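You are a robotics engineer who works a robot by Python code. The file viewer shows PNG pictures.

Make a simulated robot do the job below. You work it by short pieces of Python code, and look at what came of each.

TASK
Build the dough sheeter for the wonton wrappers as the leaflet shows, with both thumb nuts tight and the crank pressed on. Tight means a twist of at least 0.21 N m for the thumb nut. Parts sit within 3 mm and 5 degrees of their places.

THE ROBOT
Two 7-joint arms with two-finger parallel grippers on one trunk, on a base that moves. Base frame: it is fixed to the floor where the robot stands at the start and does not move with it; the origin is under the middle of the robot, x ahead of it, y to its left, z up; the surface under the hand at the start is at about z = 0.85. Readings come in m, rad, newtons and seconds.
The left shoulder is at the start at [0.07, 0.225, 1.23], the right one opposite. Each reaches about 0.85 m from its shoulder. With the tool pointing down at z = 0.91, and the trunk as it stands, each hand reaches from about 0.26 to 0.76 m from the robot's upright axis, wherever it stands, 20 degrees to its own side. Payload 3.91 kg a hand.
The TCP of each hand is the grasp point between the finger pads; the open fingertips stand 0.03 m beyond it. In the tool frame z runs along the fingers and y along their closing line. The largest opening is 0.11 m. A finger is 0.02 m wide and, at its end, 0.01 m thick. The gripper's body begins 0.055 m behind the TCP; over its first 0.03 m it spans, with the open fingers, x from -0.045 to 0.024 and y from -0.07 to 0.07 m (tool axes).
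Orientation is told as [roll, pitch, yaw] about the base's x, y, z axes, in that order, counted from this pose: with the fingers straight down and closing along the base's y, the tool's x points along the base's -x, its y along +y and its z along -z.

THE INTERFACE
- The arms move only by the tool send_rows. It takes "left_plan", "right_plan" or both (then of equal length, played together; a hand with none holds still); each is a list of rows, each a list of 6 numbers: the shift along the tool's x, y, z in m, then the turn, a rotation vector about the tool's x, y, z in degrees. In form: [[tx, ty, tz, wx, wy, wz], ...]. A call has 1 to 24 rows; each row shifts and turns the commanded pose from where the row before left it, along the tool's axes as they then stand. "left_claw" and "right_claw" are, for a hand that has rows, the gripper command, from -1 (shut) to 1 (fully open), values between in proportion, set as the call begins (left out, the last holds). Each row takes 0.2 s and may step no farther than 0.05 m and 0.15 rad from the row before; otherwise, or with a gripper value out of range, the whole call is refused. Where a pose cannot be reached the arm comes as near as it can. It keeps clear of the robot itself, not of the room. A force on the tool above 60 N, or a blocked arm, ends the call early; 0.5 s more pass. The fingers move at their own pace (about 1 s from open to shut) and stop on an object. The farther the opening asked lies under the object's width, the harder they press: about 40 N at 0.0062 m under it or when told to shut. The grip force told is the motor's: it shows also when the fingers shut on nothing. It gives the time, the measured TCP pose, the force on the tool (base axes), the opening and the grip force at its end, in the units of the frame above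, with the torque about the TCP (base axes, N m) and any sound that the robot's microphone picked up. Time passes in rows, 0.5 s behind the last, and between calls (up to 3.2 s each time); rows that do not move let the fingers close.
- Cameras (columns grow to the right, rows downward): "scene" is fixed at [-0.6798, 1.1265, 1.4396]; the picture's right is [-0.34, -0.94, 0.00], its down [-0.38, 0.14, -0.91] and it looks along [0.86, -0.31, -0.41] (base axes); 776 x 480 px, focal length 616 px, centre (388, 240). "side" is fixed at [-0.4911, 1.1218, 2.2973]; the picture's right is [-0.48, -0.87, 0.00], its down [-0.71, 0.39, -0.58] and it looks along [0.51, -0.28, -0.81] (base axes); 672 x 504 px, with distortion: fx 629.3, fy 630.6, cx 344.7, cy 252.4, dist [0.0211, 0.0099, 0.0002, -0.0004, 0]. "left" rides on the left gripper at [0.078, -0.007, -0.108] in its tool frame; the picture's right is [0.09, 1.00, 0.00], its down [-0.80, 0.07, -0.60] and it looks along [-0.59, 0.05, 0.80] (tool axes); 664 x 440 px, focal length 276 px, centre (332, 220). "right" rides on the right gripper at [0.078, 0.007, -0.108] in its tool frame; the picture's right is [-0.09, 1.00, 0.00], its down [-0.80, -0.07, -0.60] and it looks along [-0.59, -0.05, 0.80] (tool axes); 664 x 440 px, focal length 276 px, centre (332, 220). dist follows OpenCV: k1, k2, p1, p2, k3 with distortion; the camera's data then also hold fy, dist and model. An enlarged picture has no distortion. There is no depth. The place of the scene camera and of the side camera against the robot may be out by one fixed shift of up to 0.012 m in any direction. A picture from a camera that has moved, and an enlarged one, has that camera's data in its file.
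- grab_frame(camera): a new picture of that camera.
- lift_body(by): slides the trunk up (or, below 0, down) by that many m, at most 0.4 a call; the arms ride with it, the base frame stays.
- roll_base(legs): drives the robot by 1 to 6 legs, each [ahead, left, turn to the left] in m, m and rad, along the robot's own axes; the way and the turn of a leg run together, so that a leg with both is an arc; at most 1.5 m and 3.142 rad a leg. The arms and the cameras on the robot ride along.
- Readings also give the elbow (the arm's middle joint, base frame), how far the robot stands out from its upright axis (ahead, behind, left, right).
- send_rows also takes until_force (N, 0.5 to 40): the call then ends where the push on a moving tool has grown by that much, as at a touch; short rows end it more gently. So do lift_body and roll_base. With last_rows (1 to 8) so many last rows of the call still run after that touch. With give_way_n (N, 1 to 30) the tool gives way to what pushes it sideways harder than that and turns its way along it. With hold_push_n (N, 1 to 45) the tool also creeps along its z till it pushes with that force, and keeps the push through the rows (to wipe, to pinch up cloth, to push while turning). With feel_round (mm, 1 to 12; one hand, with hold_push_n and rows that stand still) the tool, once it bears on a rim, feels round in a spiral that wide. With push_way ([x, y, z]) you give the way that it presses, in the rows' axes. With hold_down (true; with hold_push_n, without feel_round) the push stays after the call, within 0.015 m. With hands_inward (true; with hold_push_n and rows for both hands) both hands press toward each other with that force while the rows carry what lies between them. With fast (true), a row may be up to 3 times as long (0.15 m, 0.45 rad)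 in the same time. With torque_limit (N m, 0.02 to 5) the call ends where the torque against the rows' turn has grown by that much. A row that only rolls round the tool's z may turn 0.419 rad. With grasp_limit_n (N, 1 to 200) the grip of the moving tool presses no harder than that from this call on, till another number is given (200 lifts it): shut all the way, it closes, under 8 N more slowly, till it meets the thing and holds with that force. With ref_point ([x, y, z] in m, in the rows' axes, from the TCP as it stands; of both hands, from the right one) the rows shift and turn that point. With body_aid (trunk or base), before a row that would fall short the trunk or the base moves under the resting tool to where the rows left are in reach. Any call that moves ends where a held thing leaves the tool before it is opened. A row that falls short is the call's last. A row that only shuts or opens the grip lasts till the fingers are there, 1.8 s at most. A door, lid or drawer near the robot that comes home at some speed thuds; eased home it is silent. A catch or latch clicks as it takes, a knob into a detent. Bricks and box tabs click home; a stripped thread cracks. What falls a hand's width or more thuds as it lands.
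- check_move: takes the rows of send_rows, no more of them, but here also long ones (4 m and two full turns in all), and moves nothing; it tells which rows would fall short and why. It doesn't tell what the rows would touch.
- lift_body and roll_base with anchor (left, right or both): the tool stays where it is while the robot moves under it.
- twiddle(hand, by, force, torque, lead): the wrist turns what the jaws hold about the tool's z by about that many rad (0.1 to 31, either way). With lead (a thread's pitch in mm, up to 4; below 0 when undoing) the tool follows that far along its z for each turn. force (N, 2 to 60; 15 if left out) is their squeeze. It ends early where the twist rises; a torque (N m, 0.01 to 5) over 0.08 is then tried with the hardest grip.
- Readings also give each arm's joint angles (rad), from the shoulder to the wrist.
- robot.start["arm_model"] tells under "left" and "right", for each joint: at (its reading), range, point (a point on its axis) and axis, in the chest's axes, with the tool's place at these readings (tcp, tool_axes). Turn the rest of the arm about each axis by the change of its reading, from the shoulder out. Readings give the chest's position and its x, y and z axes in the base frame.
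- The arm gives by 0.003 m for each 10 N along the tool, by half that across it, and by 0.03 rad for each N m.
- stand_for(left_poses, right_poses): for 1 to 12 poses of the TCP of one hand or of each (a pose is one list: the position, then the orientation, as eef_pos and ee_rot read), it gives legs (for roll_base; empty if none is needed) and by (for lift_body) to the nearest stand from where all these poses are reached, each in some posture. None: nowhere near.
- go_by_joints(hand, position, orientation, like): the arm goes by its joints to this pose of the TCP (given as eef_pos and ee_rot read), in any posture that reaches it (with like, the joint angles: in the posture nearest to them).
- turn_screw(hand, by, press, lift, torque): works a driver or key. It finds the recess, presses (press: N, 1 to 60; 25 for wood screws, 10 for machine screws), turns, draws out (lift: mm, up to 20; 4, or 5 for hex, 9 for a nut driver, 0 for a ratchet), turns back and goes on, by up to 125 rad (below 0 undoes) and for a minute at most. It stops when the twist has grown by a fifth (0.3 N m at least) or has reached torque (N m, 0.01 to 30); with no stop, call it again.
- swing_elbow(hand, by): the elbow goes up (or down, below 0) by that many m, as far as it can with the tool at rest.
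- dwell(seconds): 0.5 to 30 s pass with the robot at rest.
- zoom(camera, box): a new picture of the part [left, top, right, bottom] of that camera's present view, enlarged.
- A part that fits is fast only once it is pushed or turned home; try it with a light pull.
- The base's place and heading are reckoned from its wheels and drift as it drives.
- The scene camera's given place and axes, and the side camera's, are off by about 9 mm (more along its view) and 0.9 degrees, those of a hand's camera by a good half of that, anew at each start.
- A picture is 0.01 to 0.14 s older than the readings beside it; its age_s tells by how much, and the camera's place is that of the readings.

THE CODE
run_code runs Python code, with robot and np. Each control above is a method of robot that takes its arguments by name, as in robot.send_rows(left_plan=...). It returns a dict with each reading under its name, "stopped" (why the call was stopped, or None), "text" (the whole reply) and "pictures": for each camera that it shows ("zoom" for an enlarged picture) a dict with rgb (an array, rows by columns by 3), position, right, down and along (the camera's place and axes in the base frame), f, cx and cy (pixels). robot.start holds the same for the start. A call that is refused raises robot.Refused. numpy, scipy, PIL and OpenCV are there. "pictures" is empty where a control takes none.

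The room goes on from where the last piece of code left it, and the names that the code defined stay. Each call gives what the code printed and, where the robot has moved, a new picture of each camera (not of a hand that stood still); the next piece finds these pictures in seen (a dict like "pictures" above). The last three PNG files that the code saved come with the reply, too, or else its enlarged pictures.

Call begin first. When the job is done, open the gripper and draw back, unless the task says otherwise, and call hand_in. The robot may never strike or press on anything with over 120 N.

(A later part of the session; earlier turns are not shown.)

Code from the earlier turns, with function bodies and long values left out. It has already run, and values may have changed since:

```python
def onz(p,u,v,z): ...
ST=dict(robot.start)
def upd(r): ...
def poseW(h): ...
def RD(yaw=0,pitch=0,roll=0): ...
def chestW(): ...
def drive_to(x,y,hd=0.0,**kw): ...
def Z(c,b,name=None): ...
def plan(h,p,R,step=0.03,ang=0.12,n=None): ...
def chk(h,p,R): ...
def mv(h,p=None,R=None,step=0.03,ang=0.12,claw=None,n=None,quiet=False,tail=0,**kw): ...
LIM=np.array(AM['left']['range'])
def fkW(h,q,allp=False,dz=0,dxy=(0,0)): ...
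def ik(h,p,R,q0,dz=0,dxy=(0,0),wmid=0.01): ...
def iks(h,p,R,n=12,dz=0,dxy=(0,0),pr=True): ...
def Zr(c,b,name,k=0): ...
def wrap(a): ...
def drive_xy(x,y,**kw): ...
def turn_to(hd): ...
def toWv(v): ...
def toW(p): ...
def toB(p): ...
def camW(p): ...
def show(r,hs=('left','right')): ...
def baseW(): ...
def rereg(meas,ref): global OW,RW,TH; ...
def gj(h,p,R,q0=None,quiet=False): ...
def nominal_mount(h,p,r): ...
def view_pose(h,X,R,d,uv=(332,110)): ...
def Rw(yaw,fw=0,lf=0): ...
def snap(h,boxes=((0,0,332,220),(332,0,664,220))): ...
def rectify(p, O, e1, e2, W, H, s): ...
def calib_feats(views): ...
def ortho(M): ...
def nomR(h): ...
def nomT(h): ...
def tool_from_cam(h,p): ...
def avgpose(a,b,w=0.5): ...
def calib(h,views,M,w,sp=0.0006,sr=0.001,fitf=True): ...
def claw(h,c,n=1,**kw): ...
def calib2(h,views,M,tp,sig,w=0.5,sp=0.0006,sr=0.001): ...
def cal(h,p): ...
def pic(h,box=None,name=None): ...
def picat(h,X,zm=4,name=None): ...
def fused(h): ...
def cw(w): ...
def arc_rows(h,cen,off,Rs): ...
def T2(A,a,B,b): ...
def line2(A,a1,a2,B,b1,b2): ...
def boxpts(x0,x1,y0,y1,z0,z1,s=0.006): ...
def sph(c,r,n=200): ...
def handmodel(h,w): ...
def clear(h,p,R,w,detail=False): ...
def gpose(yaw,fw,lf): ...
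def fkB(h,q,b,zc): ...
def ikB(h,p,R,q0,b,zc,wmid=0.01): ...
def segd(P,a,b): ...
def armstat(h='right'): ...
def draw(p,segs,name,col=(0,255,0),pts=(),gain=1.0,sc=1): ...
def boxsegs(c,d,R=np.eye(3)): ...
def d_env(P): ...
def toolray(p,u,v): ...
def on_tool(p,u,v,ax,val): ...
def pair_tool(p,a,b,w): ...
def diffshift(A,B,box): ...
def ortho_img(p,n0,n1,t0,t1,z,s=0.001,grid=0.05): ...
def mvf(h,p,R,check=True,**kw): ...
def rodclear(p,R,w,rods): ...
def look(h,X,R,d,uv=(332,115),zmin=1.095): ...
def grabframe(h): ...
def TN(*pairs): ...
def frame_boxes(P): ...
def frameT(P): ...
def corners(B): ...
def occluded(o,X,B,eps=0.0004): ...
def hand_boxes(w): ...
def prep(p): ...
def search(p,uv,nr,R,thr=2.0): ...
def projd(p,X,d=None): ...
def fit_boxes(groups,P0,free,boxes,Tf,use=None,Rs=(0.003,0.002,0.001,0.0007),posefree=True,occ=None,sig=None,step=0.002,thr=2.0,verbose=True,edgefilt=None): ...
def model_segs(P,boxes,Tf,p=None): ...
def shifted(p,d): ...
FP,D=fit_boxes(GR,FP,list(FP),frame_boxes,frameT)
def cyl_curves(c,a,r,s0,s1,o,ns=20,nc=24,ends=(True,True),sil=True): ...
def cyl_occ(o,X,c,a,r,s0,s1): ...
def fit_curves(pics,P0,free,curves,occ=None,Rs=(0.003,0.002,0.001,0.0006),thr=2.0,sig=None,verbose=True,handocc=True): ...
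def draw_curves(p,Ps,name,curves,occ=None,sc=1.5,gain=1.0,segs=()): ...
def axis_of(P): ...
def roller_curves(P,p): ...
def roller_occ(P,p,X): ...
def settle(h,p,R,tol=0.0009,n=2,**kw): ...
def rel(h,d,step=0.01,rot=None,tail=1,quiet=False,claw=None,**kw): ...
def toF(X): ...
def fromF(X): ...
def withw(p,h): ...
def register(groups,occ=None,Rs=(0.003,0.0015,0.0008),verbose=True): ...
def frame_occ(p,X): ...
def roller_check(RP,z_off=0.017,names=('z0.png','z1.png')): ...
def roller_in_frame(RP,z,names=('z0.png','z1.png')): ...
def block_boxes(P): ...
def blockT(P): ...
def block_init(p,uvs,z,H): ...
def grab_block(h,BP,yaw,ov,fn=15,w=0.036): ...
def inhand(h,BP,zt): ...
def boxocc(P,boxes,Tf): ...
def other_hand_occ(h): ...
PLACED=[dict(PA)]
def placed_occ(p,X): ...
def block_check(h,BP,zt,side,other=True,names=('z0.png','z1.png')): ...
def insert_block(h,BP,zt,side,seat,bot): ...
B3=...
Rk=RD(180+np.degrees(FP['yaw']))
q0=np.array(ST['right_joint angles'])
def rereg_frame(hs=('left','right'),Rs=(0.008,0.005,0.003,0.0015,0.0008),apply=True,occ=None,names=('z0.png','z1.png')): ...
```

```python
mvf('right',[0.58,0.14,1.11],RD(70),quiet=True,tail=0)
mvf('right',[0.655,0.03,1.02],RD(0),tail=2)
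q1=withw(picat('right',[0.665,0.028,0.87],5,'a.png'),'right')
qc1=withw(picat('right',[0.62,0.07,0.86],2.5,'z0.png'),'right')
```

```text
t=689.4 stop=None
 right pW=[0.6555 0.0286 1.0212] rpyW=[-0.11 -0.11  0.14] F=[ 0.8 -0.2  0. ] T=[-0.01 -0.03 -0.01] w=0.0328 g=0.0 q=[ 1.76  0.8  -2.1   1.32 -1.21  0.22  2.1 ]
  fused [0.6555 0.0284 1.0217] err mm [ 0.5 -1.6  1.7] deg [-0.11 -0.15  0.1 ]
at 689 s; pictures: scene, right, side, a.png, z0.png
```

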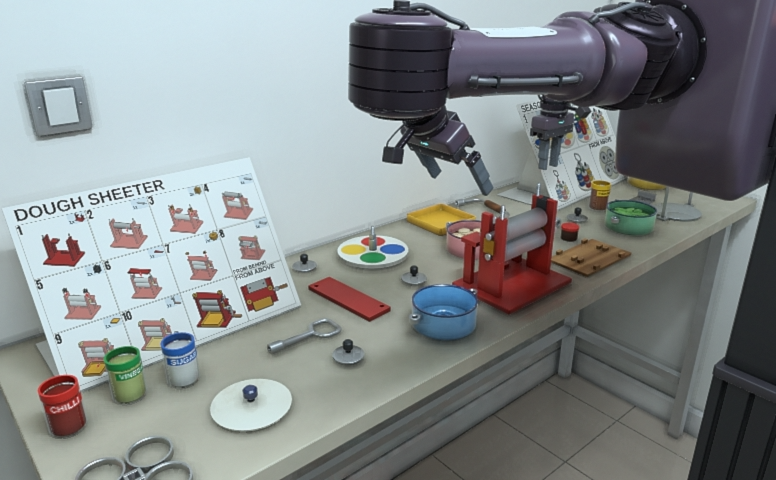

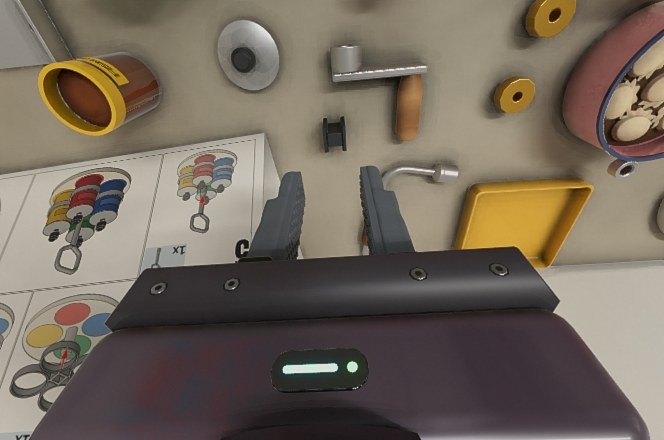

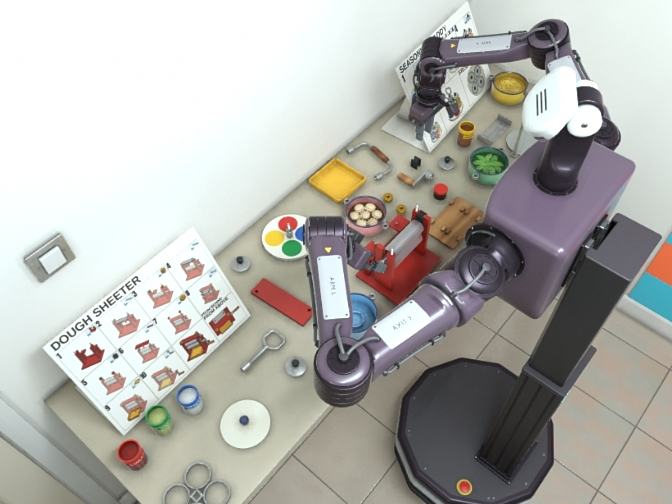

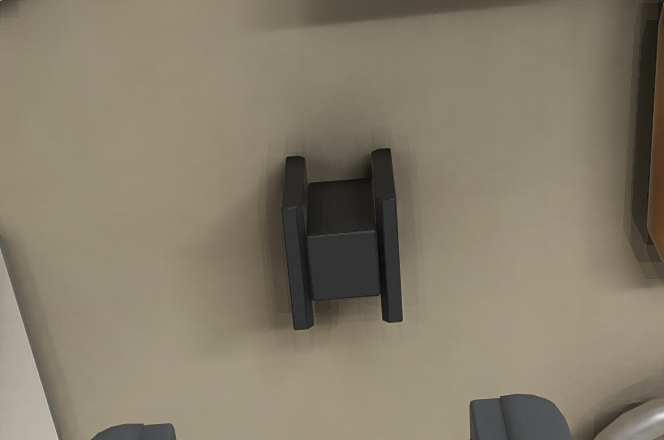

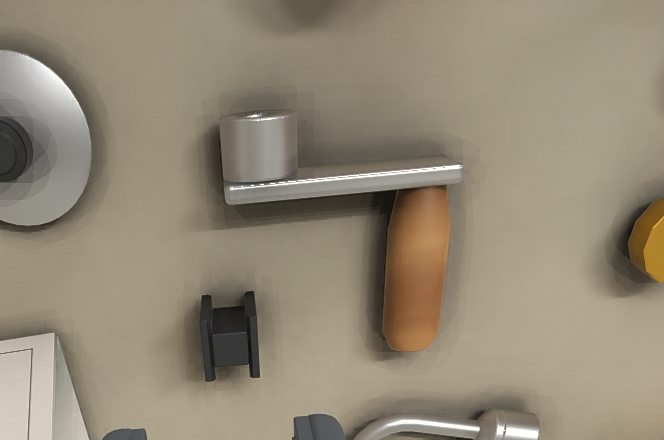

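```python
B4=block_init(q1,[(283,207),(396,198),(293,330),(402,321)],0.8807,0.032)
B4.update({k:B3[k] for k in ('a','b','g','wx','H')});B4['yaw']=wrap(2*B4['yaw'])/2
B4,_=fit_boxes([[q1]],B4,['n','t','yaw'],block_boxes,blockT,Rs=(0.002,0.001,0.0005),step=0.001,posefree=False)
mvf('right',[B4['n'],B4['t'],0.96],RD(np.degrees(B4['yaw'])),quiet=True,tail=0)
qc2=withw(picat('right',[0.62,0.07,0.86],2),'right')
H1=grab_block('right',B4,np.degrees(B4['yaw']),0.011,fn=15,w=0.034)
```

```text
{'n': 0.6705, 't': 0.0296, 'yaw': 0.0055} n 385
{'n': 0.6709, 't': 0.0295, 'yaw': 0.0013} n 386
move [-0.0003 -0.0018 -0.0291] 0.03608662717008351
t=696.9 stop=None
 right pW=[0.6719 0.0318 0.9016] rpyW=[-0.11  0.17  0.09] F=[-0.5 -0.4  1. ] T=[ 0.    0.03 -0.01] w=0.0205 g=12.4 q=[ 1.45  0.62 -2.11  1.   -0.99  0.22  2.05]
((0, 0), 0.989)
t=701.4 stop=None
 right pW=[0.6703 0.0293 0.919 ] rpyW=[-0.06  0.23  0.14] F=[ 0.4 -0.1 -0.2] T=[-0.01 -0.02  0.02] w=0.0205 g=12.9 q=[ 1.49  0.66 -2.09  1.05 -1.03  0.21  2.05]
((0, 0), 0.968)
at 701 s; pictures: scene, right, side, z1.png
```

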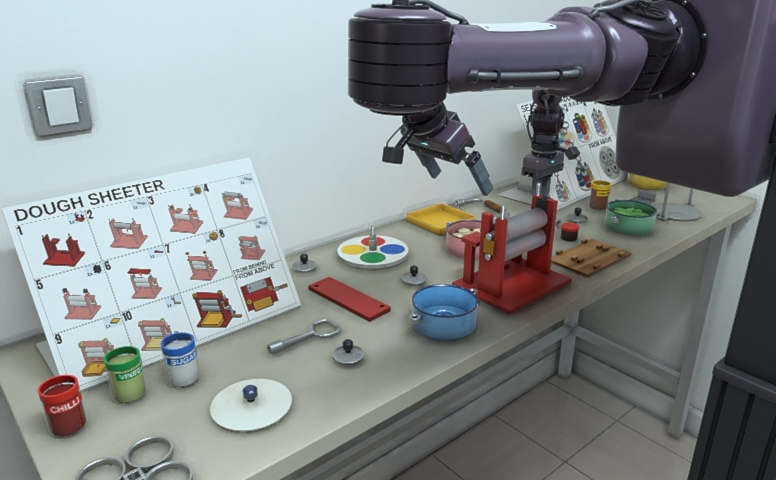

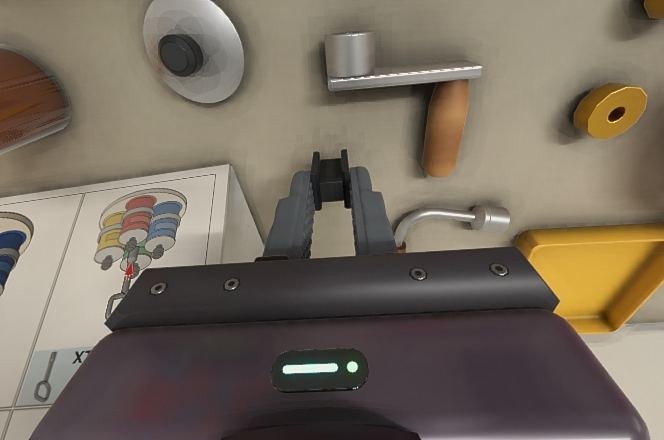

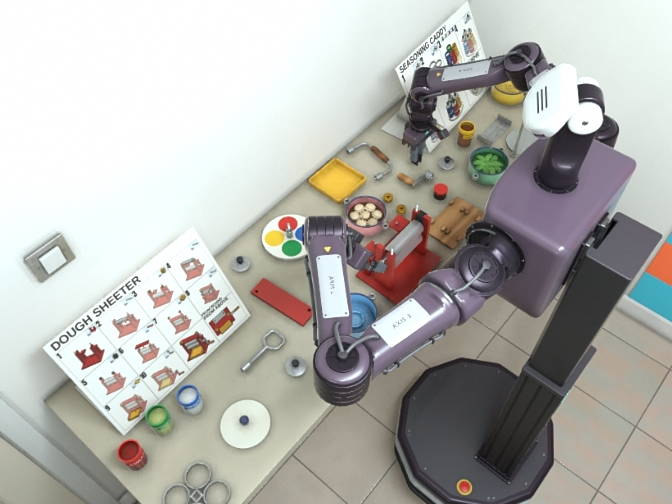

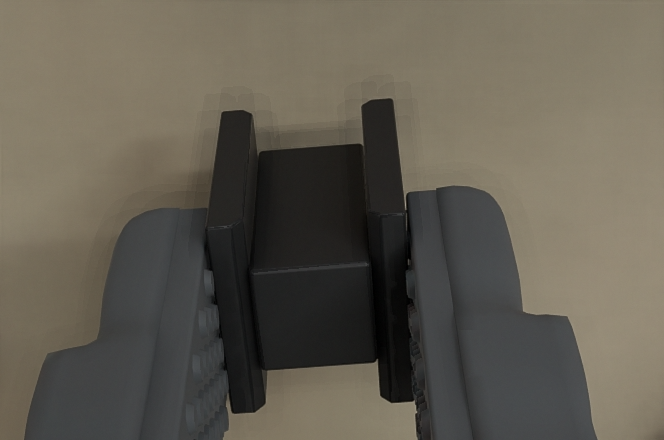

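```python
print(view_pose('left',[0.465,0.45,1.02],Rw(-90,0,-45),0.32,(332,130)))
print(look('left',[0.465,0.45,1.02],Rw(-90,0,-45),0.32,(332,130),zmin=1.0))
rel('right',[-0.02,0.01,0.19],step=0.025,quiet=True,tail=0)
mvf('right',[0.56,0.20,1.115],RD(90),step=0.025,quiet=True,tail=0)
mvf('right',[0.52,0.36,1.115],RD(175),step=0.025,quiet=True,tail=0)
XL=fromF([0,0.076,1.115])
mvf('right',XL,Rk,step=0.025,tail=2)
P,bot=block_check('right',B4,0.019,1)
```

```text
[0.4617 0.6036 1.1417]
True
t=715.0 stop=None
 right pW=[0.4652 0.4502 1.1158] rpyW=[   0.23   -0.06 -179.54] F=[-0.5  1.   0.1] T=[-0.03  0.01  0.01] w=0.0205 g=12.1 q=[ 2.11 -0.06 -1.95  1.8  -1.06  0.43  0.29]
  fused [0.4653 0.4503 1.1161] err mm [0.2 0.6 1.1] deg [-0.19  0.07  0.02]
{} n 1523
[[ 0.2  0.2  0.3 -0.  -0.4  0.2]
 [-0.7  0.5  0.9  0.1  0.6  1.2]]
top [0.0012 0.0006 1.0981] bottom [0.0011 0.0006 1.0661] dyaw 0.01 up [ 0.0048 -0.0013  1.    ] in tool [0.0008 0.0001 0.0183]
at 715 s; pictures: scene, right, left, side, z0.png, z1.png
```

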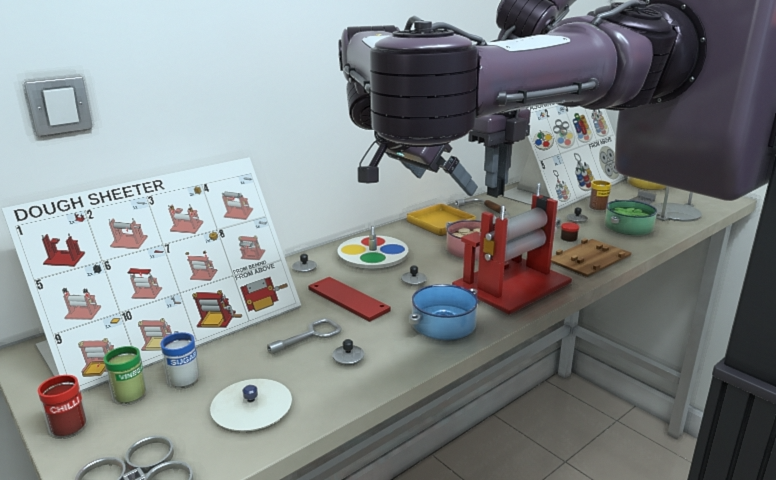

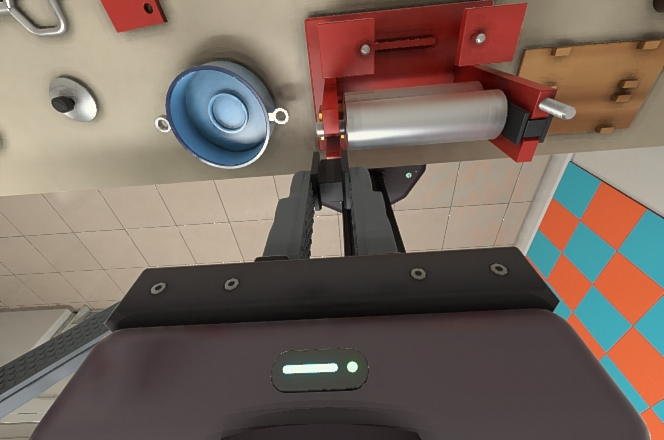

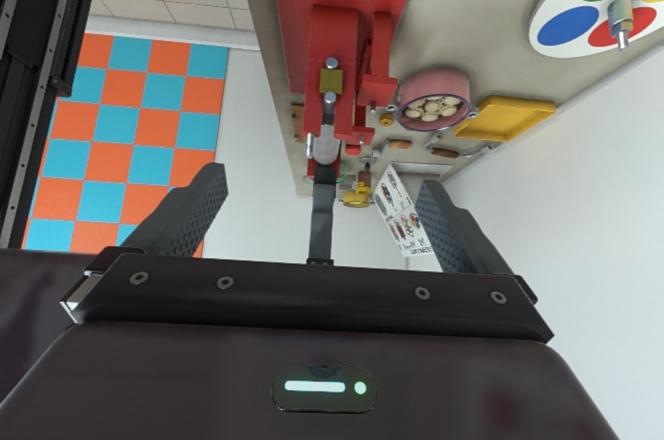

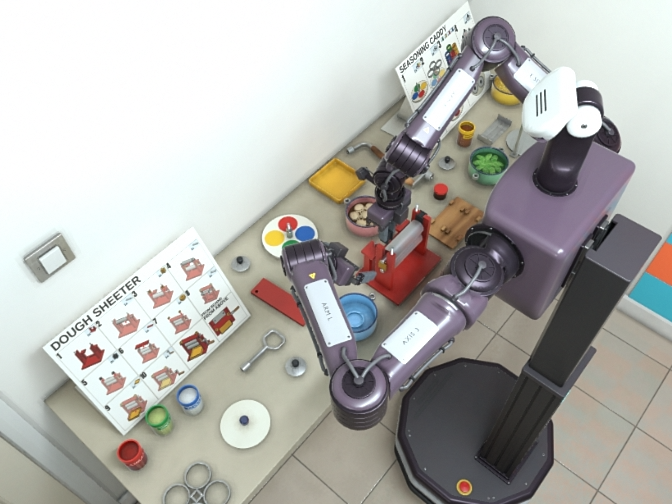

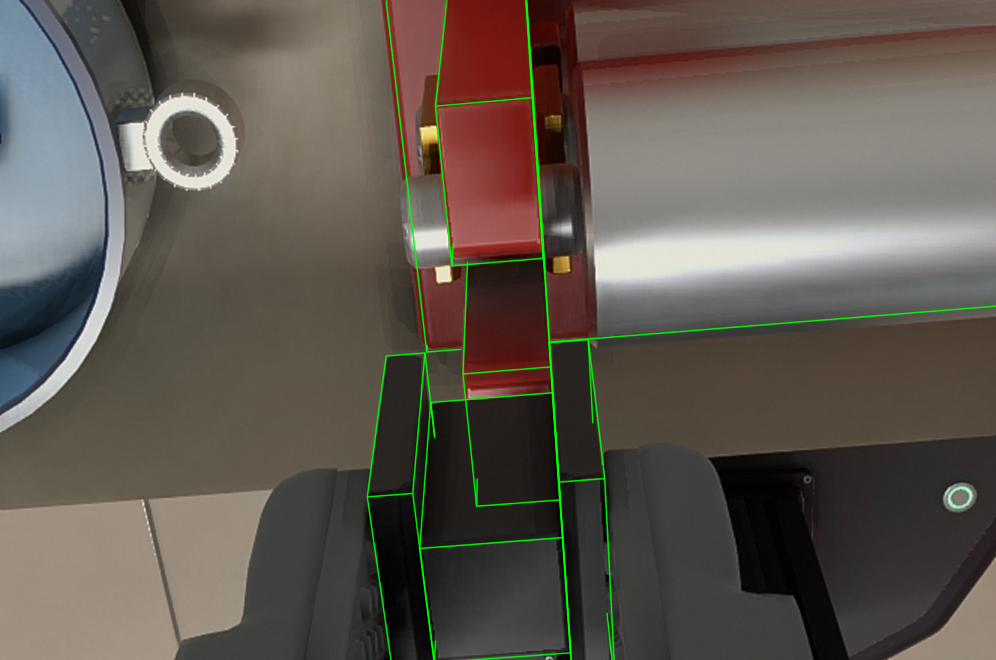

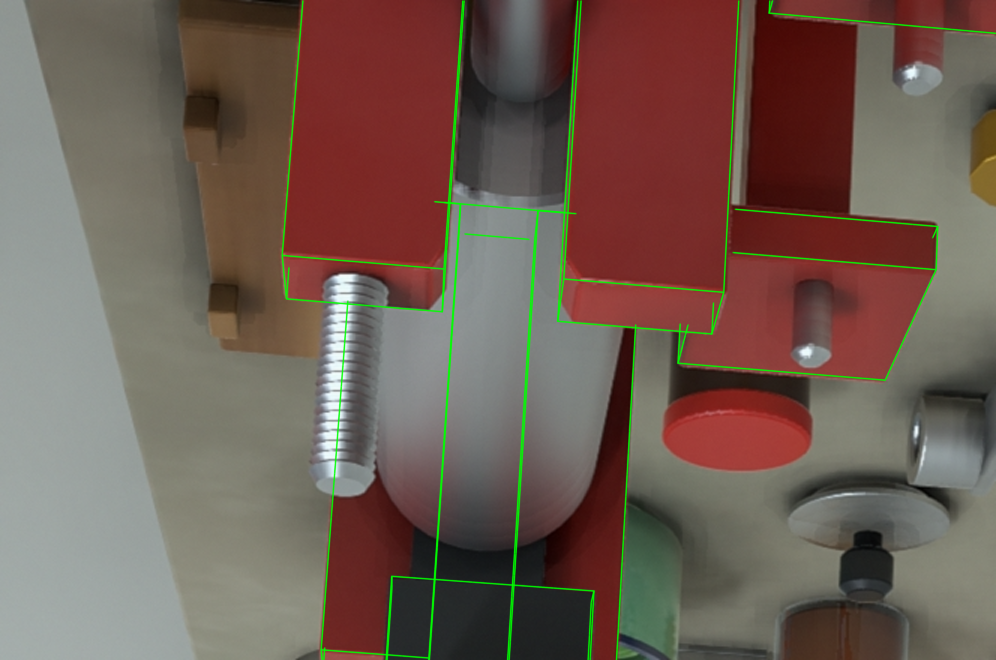

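```python
P=insert_block('right',B4,0.0185,1,0.9935,bot)
```

```text
{} n 1153
[[-0.4  0.9 -0.   0.4  0.3  0.2]
 [-0.6  0.6  0.6  0.2  0.3  0.3]]
top [-0.0011 -0.0007  1.0597] bottom [-0.0013 -0.0008  1.0277] dyaw -0.02 up [0.0052 0.0001 1.    ] in tool [0.001  0.0001 0.0181]
{} n 1104
[[-0.7  1.2  0.   1.   0.2  0.3]
 [-0.6  0.7  0.6  0.1  0.4  0.4]]
top [0.0002 0.0007 1.0593] bottom [0.     0.0008 1.0273] dyaw 0.1 up [ 0.0054 -0.0014  1.    ] in tool [0.0008 0.0001 0.0186]
{} n 1121
[[-0.6  1.1 -0.   0.9  0.2  0.1]
 [-0.7  0.7  0.6  0.2  0.1  0.4]]
top [0.0005 0.0008 1.0594] bottom [0.0004 0.0008 1.0274] dyaw 0.03 up [ 0.0036 -0.0008  1.    ] in tool [0.0008 0.0001 0.0185]
t=723.1 stop=stopped in row 12 (right hand): the force on the tool changed by as much as was asked; the commanded pose now lies on the row's line, as far along as the tool got
 right pW=[0.4659 0.448  1.0569] rpyW=[   0.06   -0.06 -179.59] F=[-0.3  1.1 -0.5] T=[ 0.02 -0.01 -0.02] w=0.0205 g=12.2 q=[ 2.   -0.1  -2.04  1.78 -0.99  0.31  0.3 ]
 >stopped in row 12 (right hand): the force on the tool changed by as much as was asked; the commanded pose now lies on the row's line, as far along as the tool got
at 723 s; pictures: scene, right, side, 1241_zoom.png, 1242_zoom.png, 1243_zoom.png
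```

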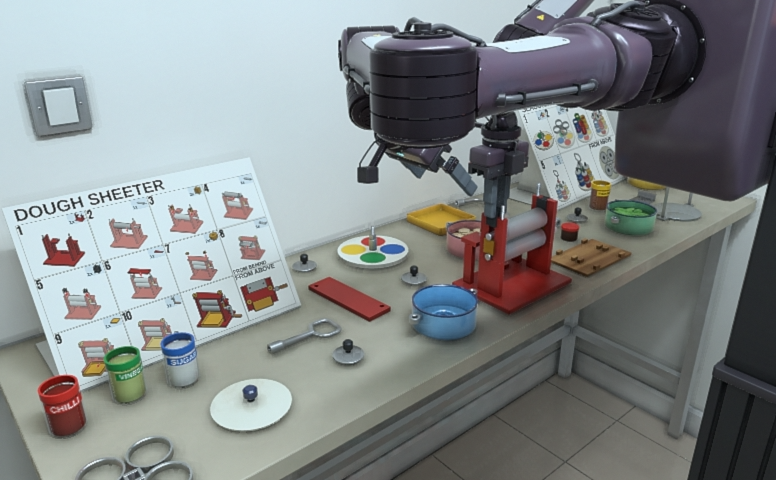

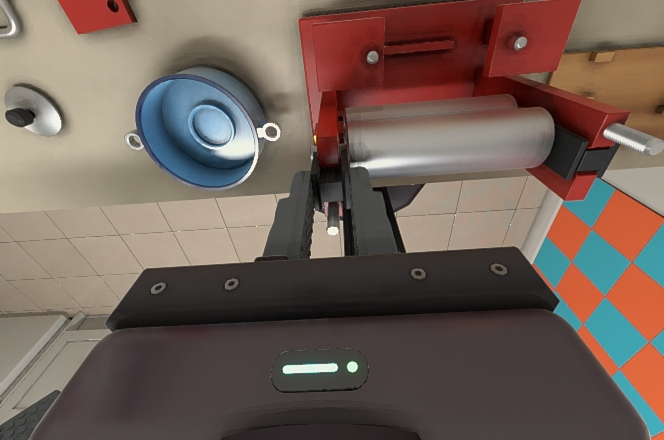

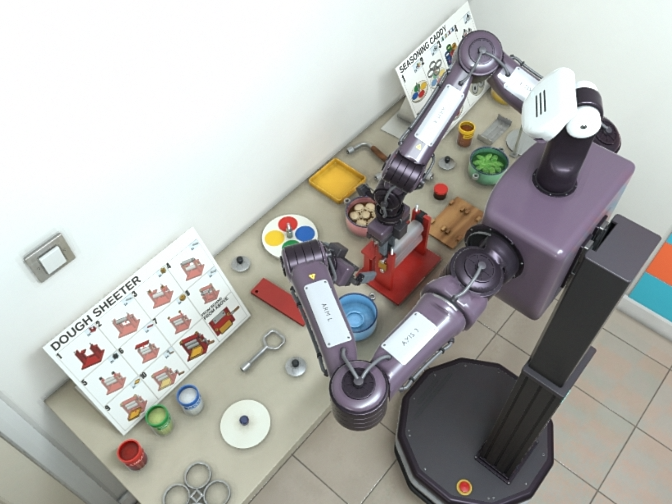

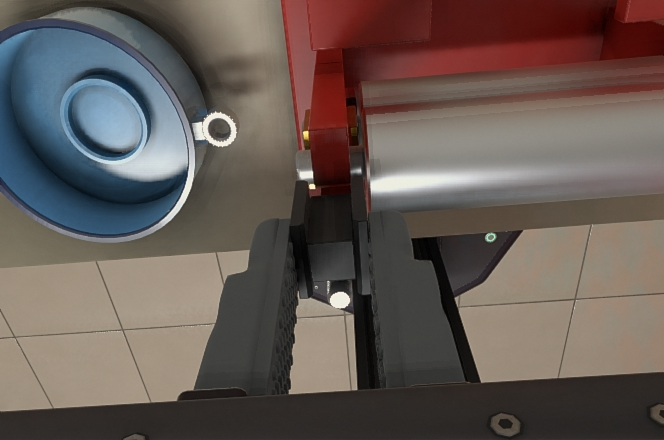

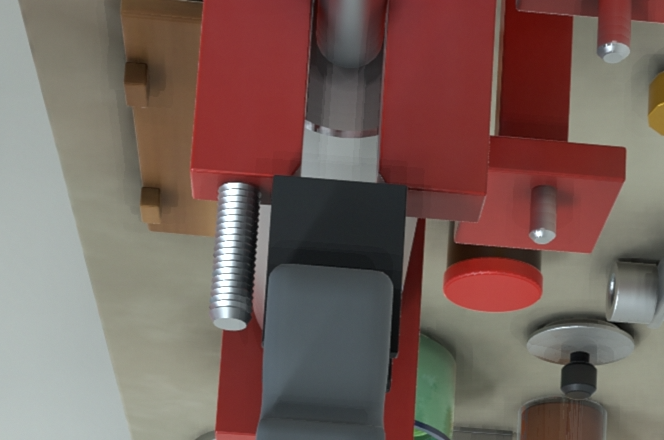

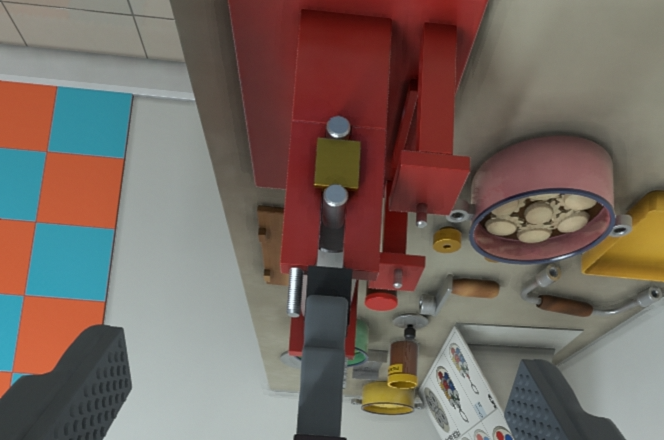

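```python
P,bot=block_check('right',B4,0.0185,1)
picat('right',fromF([0,0.068,1.005]),6,'a.png')
```

```text
{} n 1081
[[-1.1  1.2  0.2  0.1  0.4 -0.1]
 [-0.8  0.3  0.3  0.2 -1.6 -0.1]]
top [ 0.0002 -0.0008  1.0398] bottom [ 0.0002 -0.0007  1.0078] dyaw -0.06 up [ 0.0002 -0.003   1.    ] in tool [0.0011 0.0002 0.018 ]
at 723 s; pictures: z0.png, z1.png, a.png
```

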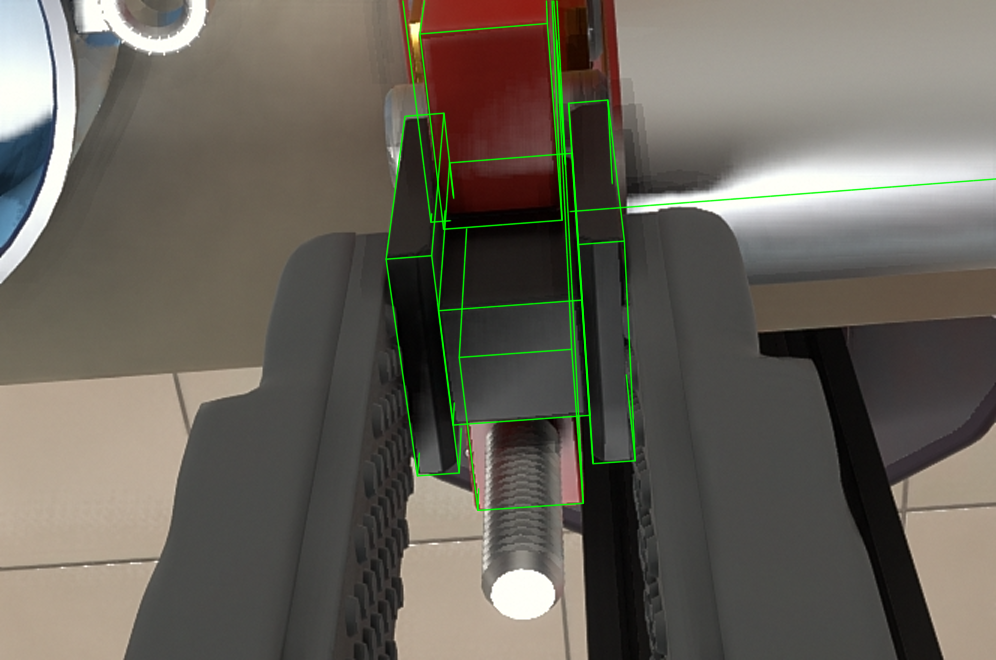

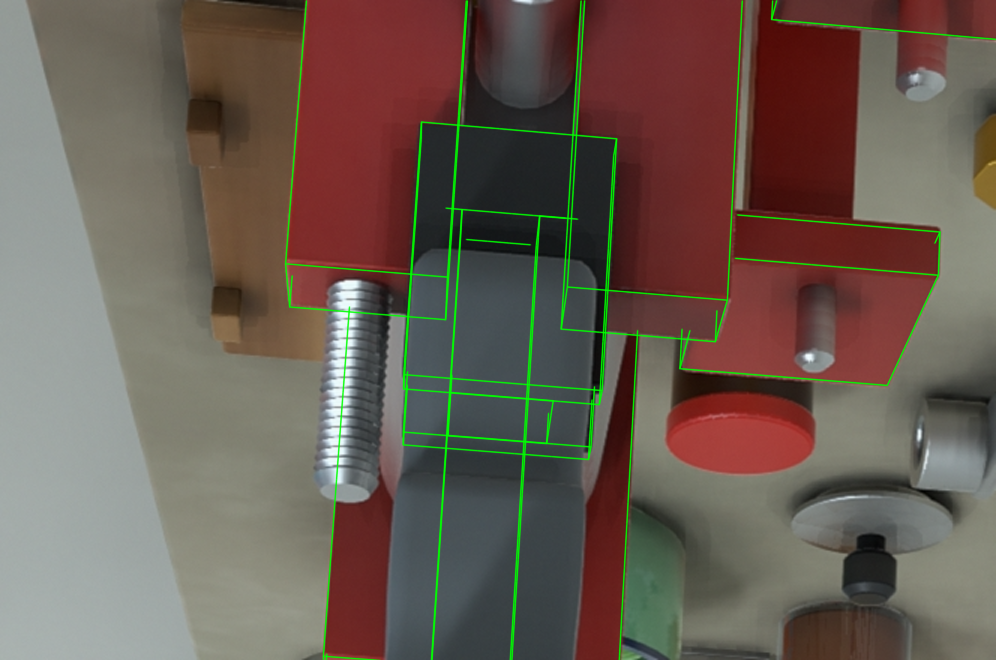

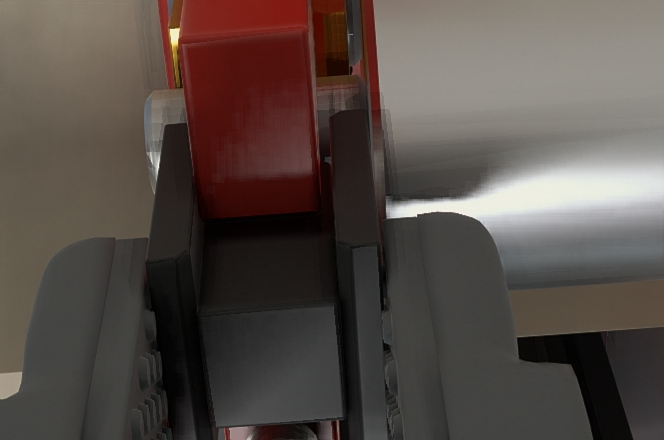

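```python
r=rel('right',[0,0.0008,-0.003],step=0.001,until_force=4,tail=1)
if not r['stopped']: r=rel('right',[0,0,-0.0145],step=0.001,until_force=4,tail=2)
P,bot=block_check('right',B4,0.0185,1)
```

```text
t=724.4 stop=None
 right pW=[0.4638 0.4501 1.0543] rpyW=[   0.17    0.   -179.48] F=[ 0.  -0.2  0.1] T=[ 0.   -0.01 -0.02] w=0.0205 g=11.7 q=[ 1.99 -0.1  -2.04  1.78 -0.98  0.31  0.3 ]
t=727.5 stop=stopped in row 13 (right hand): the force on the tool changed by as much as was asked; the commanded pose now lies on the row's line, as far along as the tool got
 right pW=[0.4654 0.4493 1.0442] rpyW=[   0.17   -0.06 -179.48] F=[-1.1 -0.3  1.5] T=[ 0.03 -0.01 -0.01] w=0.0205 g=11.8 q=[ 1.97 -0.11 -2.06  1.76 -0.97  0.29  0.29]
 >stopped in row 13 (right hand): the force on the tool changed by as much as was asked; the commanded pose now lies on the row's line, as far along as the tool got
{} n 1191
[[-0.8  0.6 -0.2  0.1  0.4 -0. ]
 [-0.8  0.2  0.2 -0.1 -0.9  0.4]]
top [0.0001 0.0005 1.0258] bottom [0.     0.0007 0.9938] dyaw 0.18 up [ 0.0034 -0.005   1.    ] in tool [ 0.0011 -0.0004  0.0182]
at 728 s; pictures: scene, right, side, z0.png, z1.png
```

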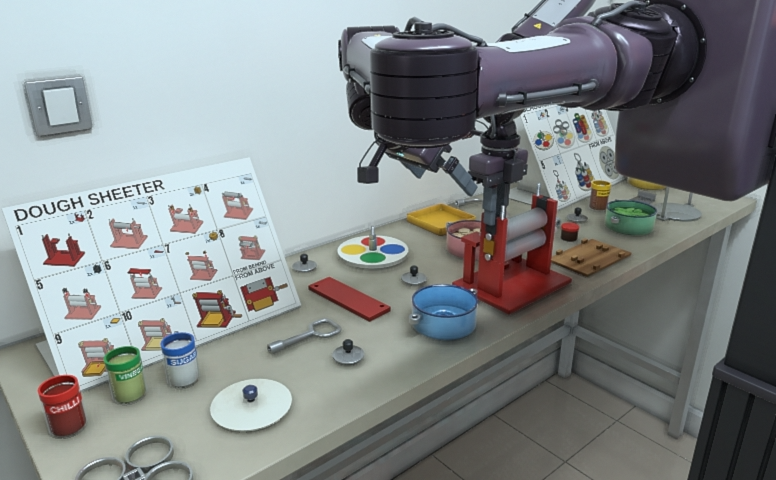

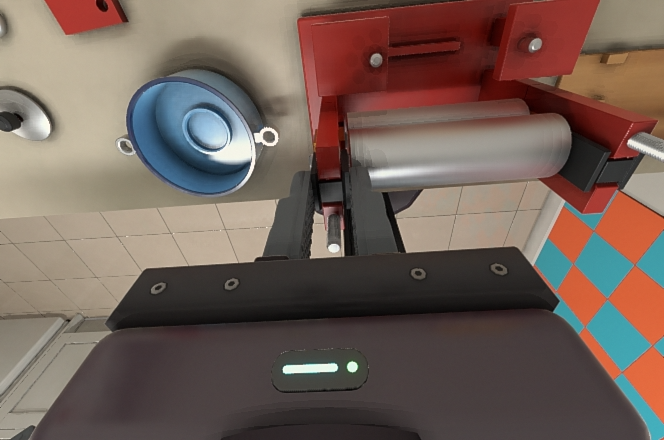

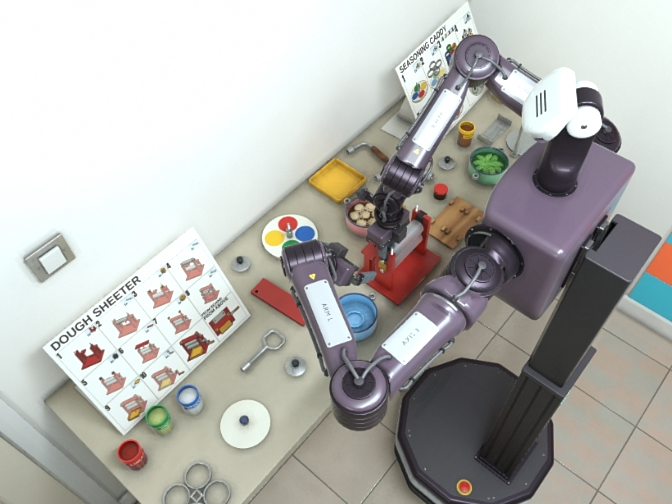

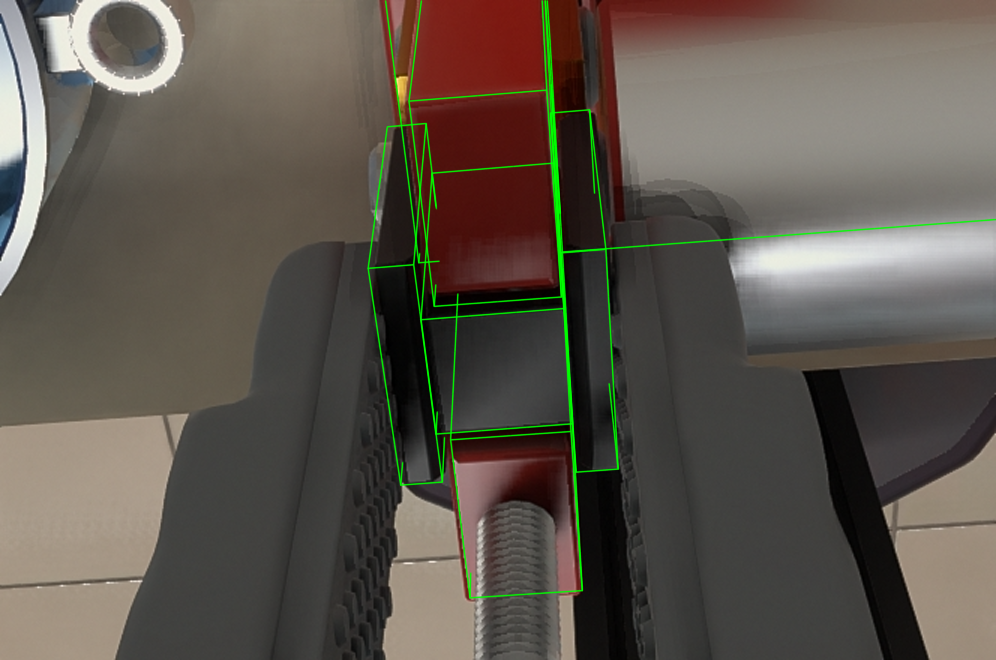

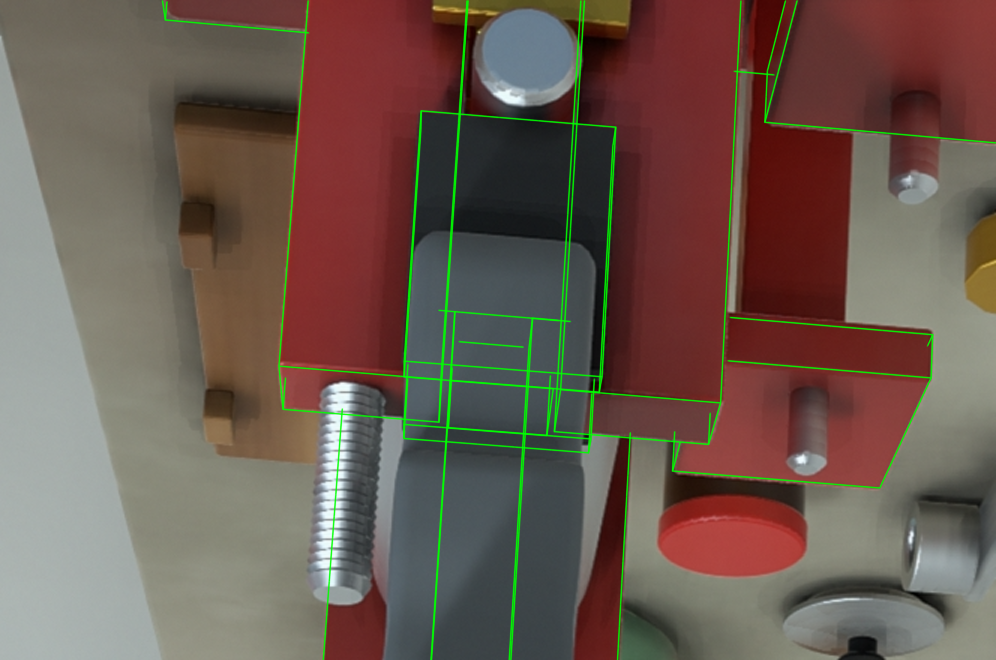

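```python
r=claw('right',cw(0.032),5);show(r,('right',))
r=rel('right',[0,0,0.075],step=0.01,tail=0,quiet=True)
PLACED.append(dict(P,z=1.0255))
mvf('right',[0.49,0.28,1.13],RD(120),quiet=True,tail=0,claw=1)
print(look('right',[0.465,0.30,1.02],Rw(90,0,35),0.28,(332,130),zmin=1.0))
picat('left',[0.465,0.45,1.0],4,'z0.png');picat('right',[0.465,0.30,1.0],4,'z1.png')
mvf('left',[0.635,0.66,1.04],RD(-90),tail=2)
qb1=withw(pic('left',None,'a.png'),'left')
```

```text
t=728.9 stop=None
 right pW=[0.4657 0.4492 1.0438] rpyW=[   0.17   -0.06 -179.48] F=[0.9 0.1 0. ] T=[-0.    0.02  0.02] w=0.0323 g=0.1 q=[ 1.97 -0.11 -2.06  1.76 -0.97  0.29  0.29]
True
t=738.5 stop=None
 left pW=[0.6366 0.6576 1.0391] rpyW=[  0.23  -0.06 -90.04] F=[-0.2  0.3  0. ] T=[-0.02  0.01 -0.03] w=0.1101 g=0.0 q=[ 1.76  0.79 -2.    1.48 -1.28  0.16  0.68]
  fused [0.6365 0.6581 1.0394] err mm [ 1.5 -1.9 -0.6] deg [-0.09 -0.2  -0.07]
at 738 s; pictures: scene, right, left, side, z0.png, z1.png, a.png
```

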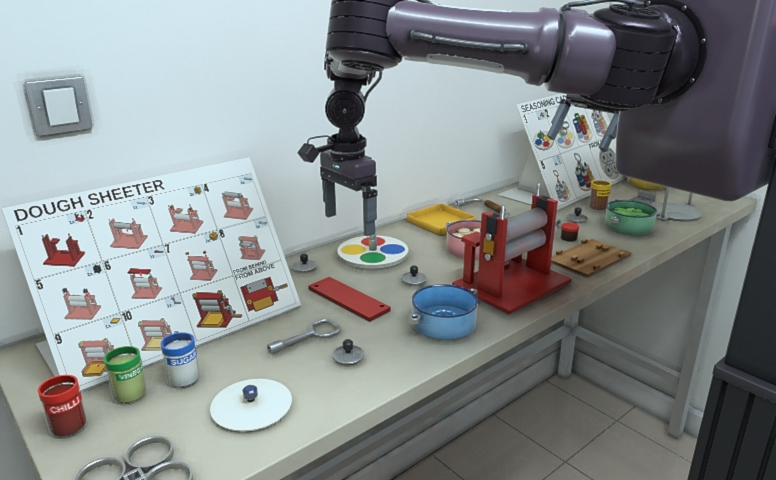

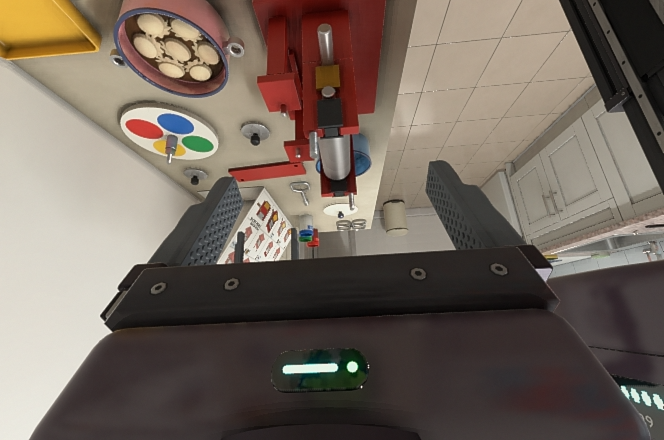

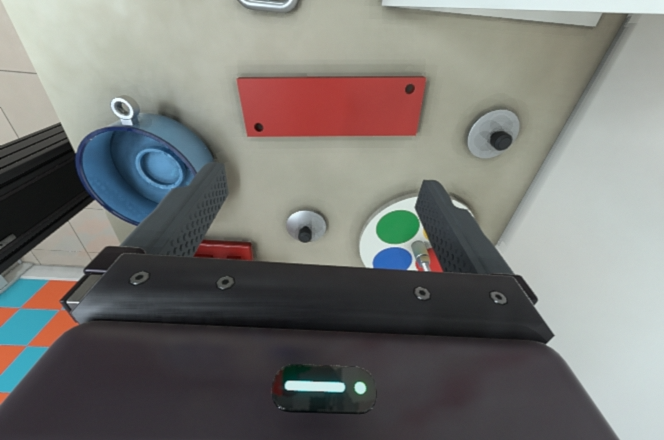

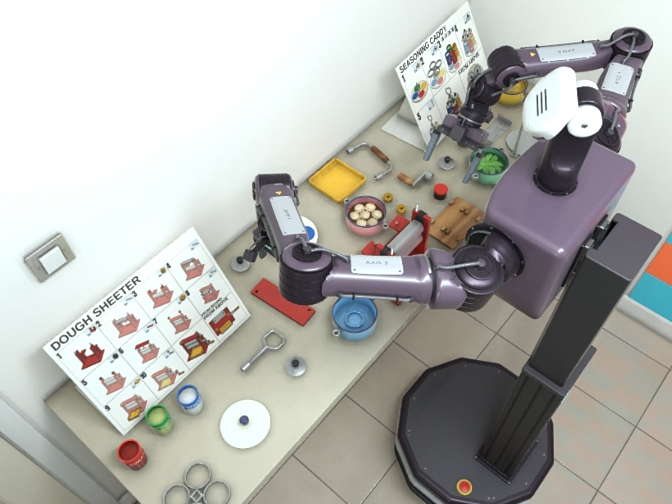

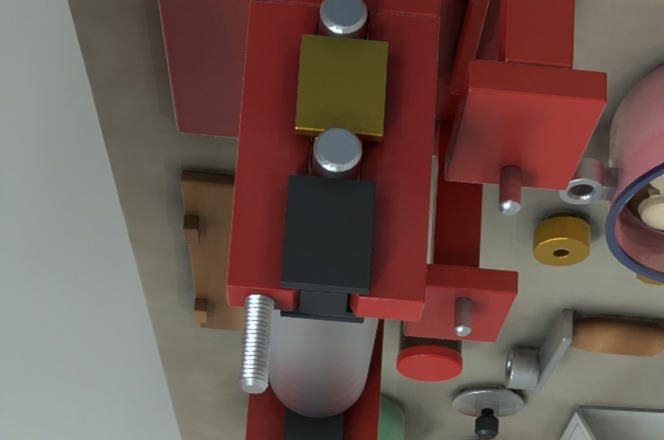

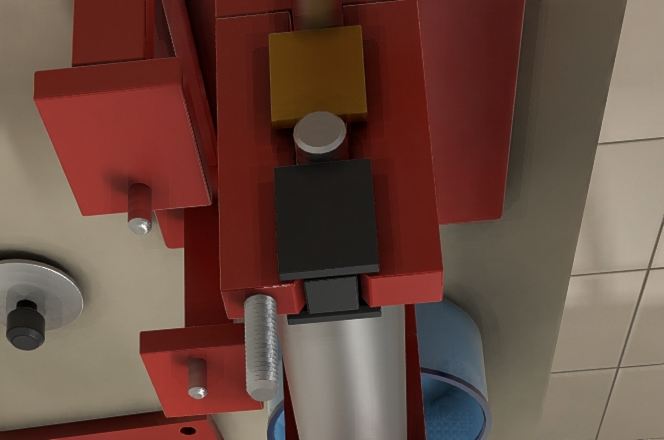

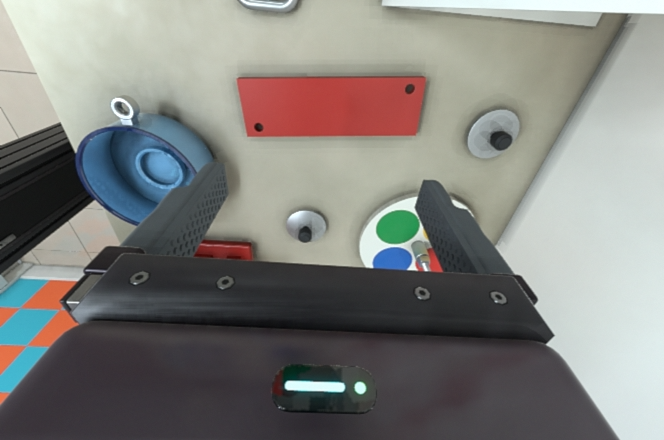

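```python
qb1=withw(picat('left',[0.635,0.665,0.855],2.8),'left')
Q=np.array([onz(withw(pic('left'),'left'),*uv,0.857) for uv in [(237,78),(426,77),(247,136),(418,135),(258,127),(409.5,89.5)]]);print(Q)
mvf('left',[0.635,0.665,0.98],RD(-180),tail=2,claw=cw(0.075))
qb2=withw(picat('left',[0.635,0.665,0.855],1.8,'a.png'),'left')
```

```text
[[0.5497 0.6831 0.857 ]
 [0.7292 0.6998 0.857 ]
 [0.5541 0.6273 0.857 ]
 [0.7369 0.6441 0.857 ]
 [0.5664 0.638  0.857 ]
 [0.7162 0.6876 0.857 ]]
t=742.5 stop=None
 left pW=[0.6348 0.667  0.9801] rpyW=[  -0.23   -0.23 -179.94] F=[-0.8 -0.3 -0.3] T=[0.01 0.   0.01] w=0.0748 g=0.1 q=[ 1.77  0.73 -2.23  1.45 -1.06  0.21 -0.85]
  fused [0.6341 0.6673 0.98  ] err mm [-0.9  2.3 -0. ] deg [0.25 0.27 0.11]
at 742 s; pictures: scene, left, side, a.png
```

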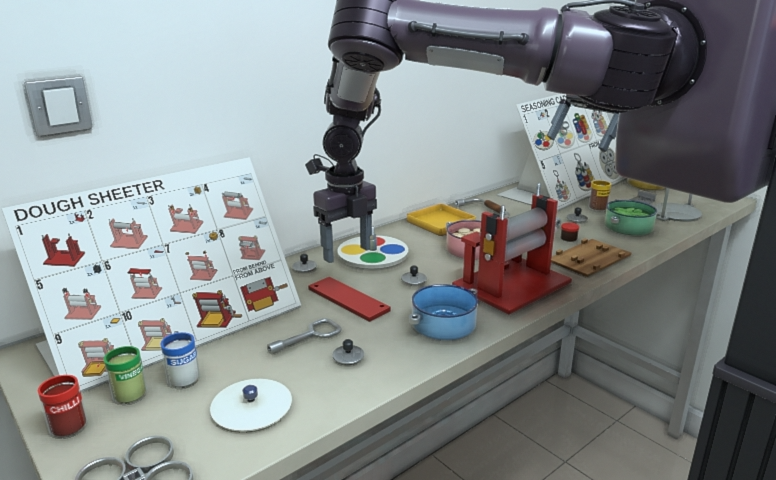

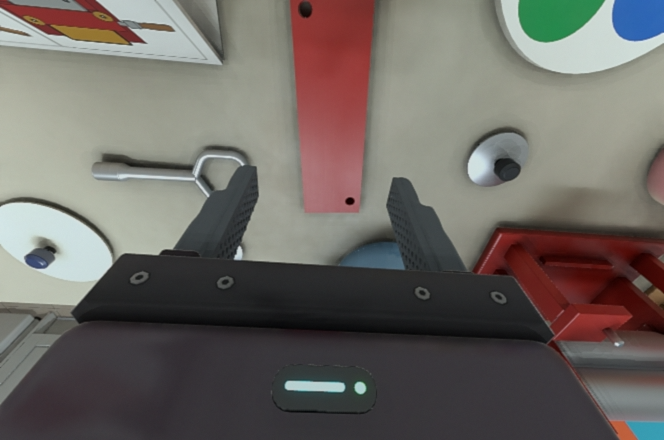

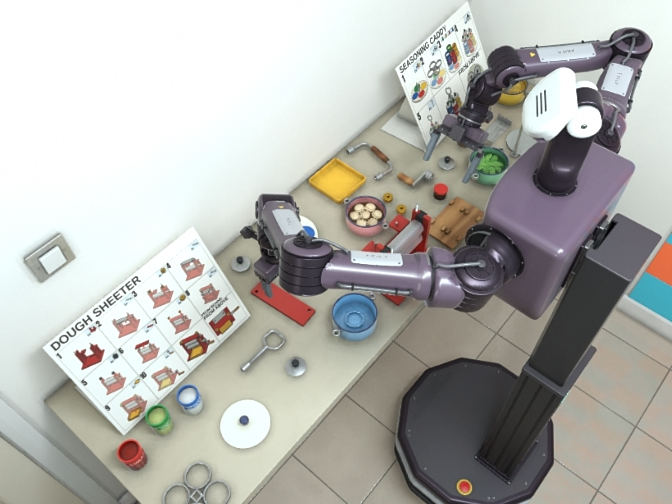

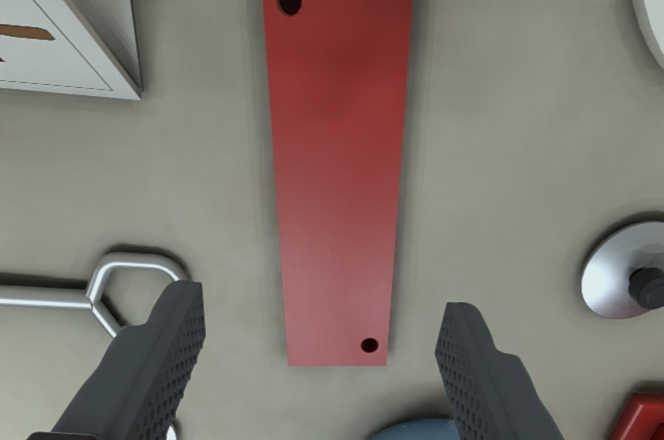

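```python
def bar_boxes(P): return np.array([(-P['a'],P['a'],-P['b'],P['b'],-P['H'],0)])
def circ(c,R,r,n=20):
    th=(np.arange(n)+.5)*2*np.pi/n
    return c+r*(np.cos(th)[:,None]*R[:,0]+np.sin(th)[:,None]*R[:,1]),-np.sin(th)[:,None]*R[:,0]+np.cos(th)[:,None]*R[:,1],np.ones(n,bool)
def bar_holes(P,p):
    t,R=blockT(P);L=[circ(t+R@[s*P['hx'],s*P['hy'],0],R,P['rh']) for s in(1,-1)]
    return [np.concatenate([l[i] for l in L]) for i in range(3)]
mvf('left',[0.70,0.665,0.98],RD(-180),tail=2,quiet=True)
qb3=withw(picat('left',[0.66,0.665,0.855],1.8),'left')
qb3b=withw(picat('left',[0.716,0.687,0.857],6),'left')
mvf('left',[0.59,0.70,0.96],RD(-180),tail=2,quiet=True)
qb4=withw(picat('left',[0.60,0.665,0.855],1.8),'left')
TB=dict(n=0.6425,t=0.6635,z=0.857,yaw=0.092,a=0.091,b=0.028,H=0.008,rx=0.,ry=0.,hx=0.076,hy=0.0185,rh=0.0048)
TB,D=fit_boxes([[qb1],[qb2],[qb3],[qb4]],TB,['n','t','z','yaw','a','b','H'],bar_boxes,blockT,Rs=(0.003,0.002,0.001,0.0005),step=0.002,posefree=True)
qs=[shifted(q,d) for q,d in zip((qb1,qb2,qb3,qb4),D)]
TB=fit_curves(qs+[shifted(qb3b,D[2])],TB,['hx','hy','rh'],bar_holes,Rs=(0.002,0.001,0.0005))
for q,nm in zip((qs[0],shifted(qb3b,D[2]),qs[3]),('z0.png','z1.png','z2.png')): draw_curves(q,[TB],nm,bar_holes,segs=model_segs(TB,bar_boxes,blockT,q),sc=1.3)
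```

```text
{'n': 0.6415, 't': 0.6637, 'z': 0.8571, 'yaw': 0.092, 'a': 0.0907, 'b': 0.0282, 'H': 0.0001} n 1099
[[-0.1 -0.7 -0.  -0.5  0.1 -0.4]
 [-0.3 -0.   0.8 -0.1  0.2  0.2]
 [ 0.3  0.2 -0.5  0.1 -0.2  0.3]
 [ 0.1  0.5 -0.3  0.3 -0.   0. ]]
{'hx': 0.0764, 'hy': 0.0181, 'rh': 0.0047} n 48 med err mm 0.07
at 746 s; pictures: scene, left, side, z0.png, z1.png, z2.png
```

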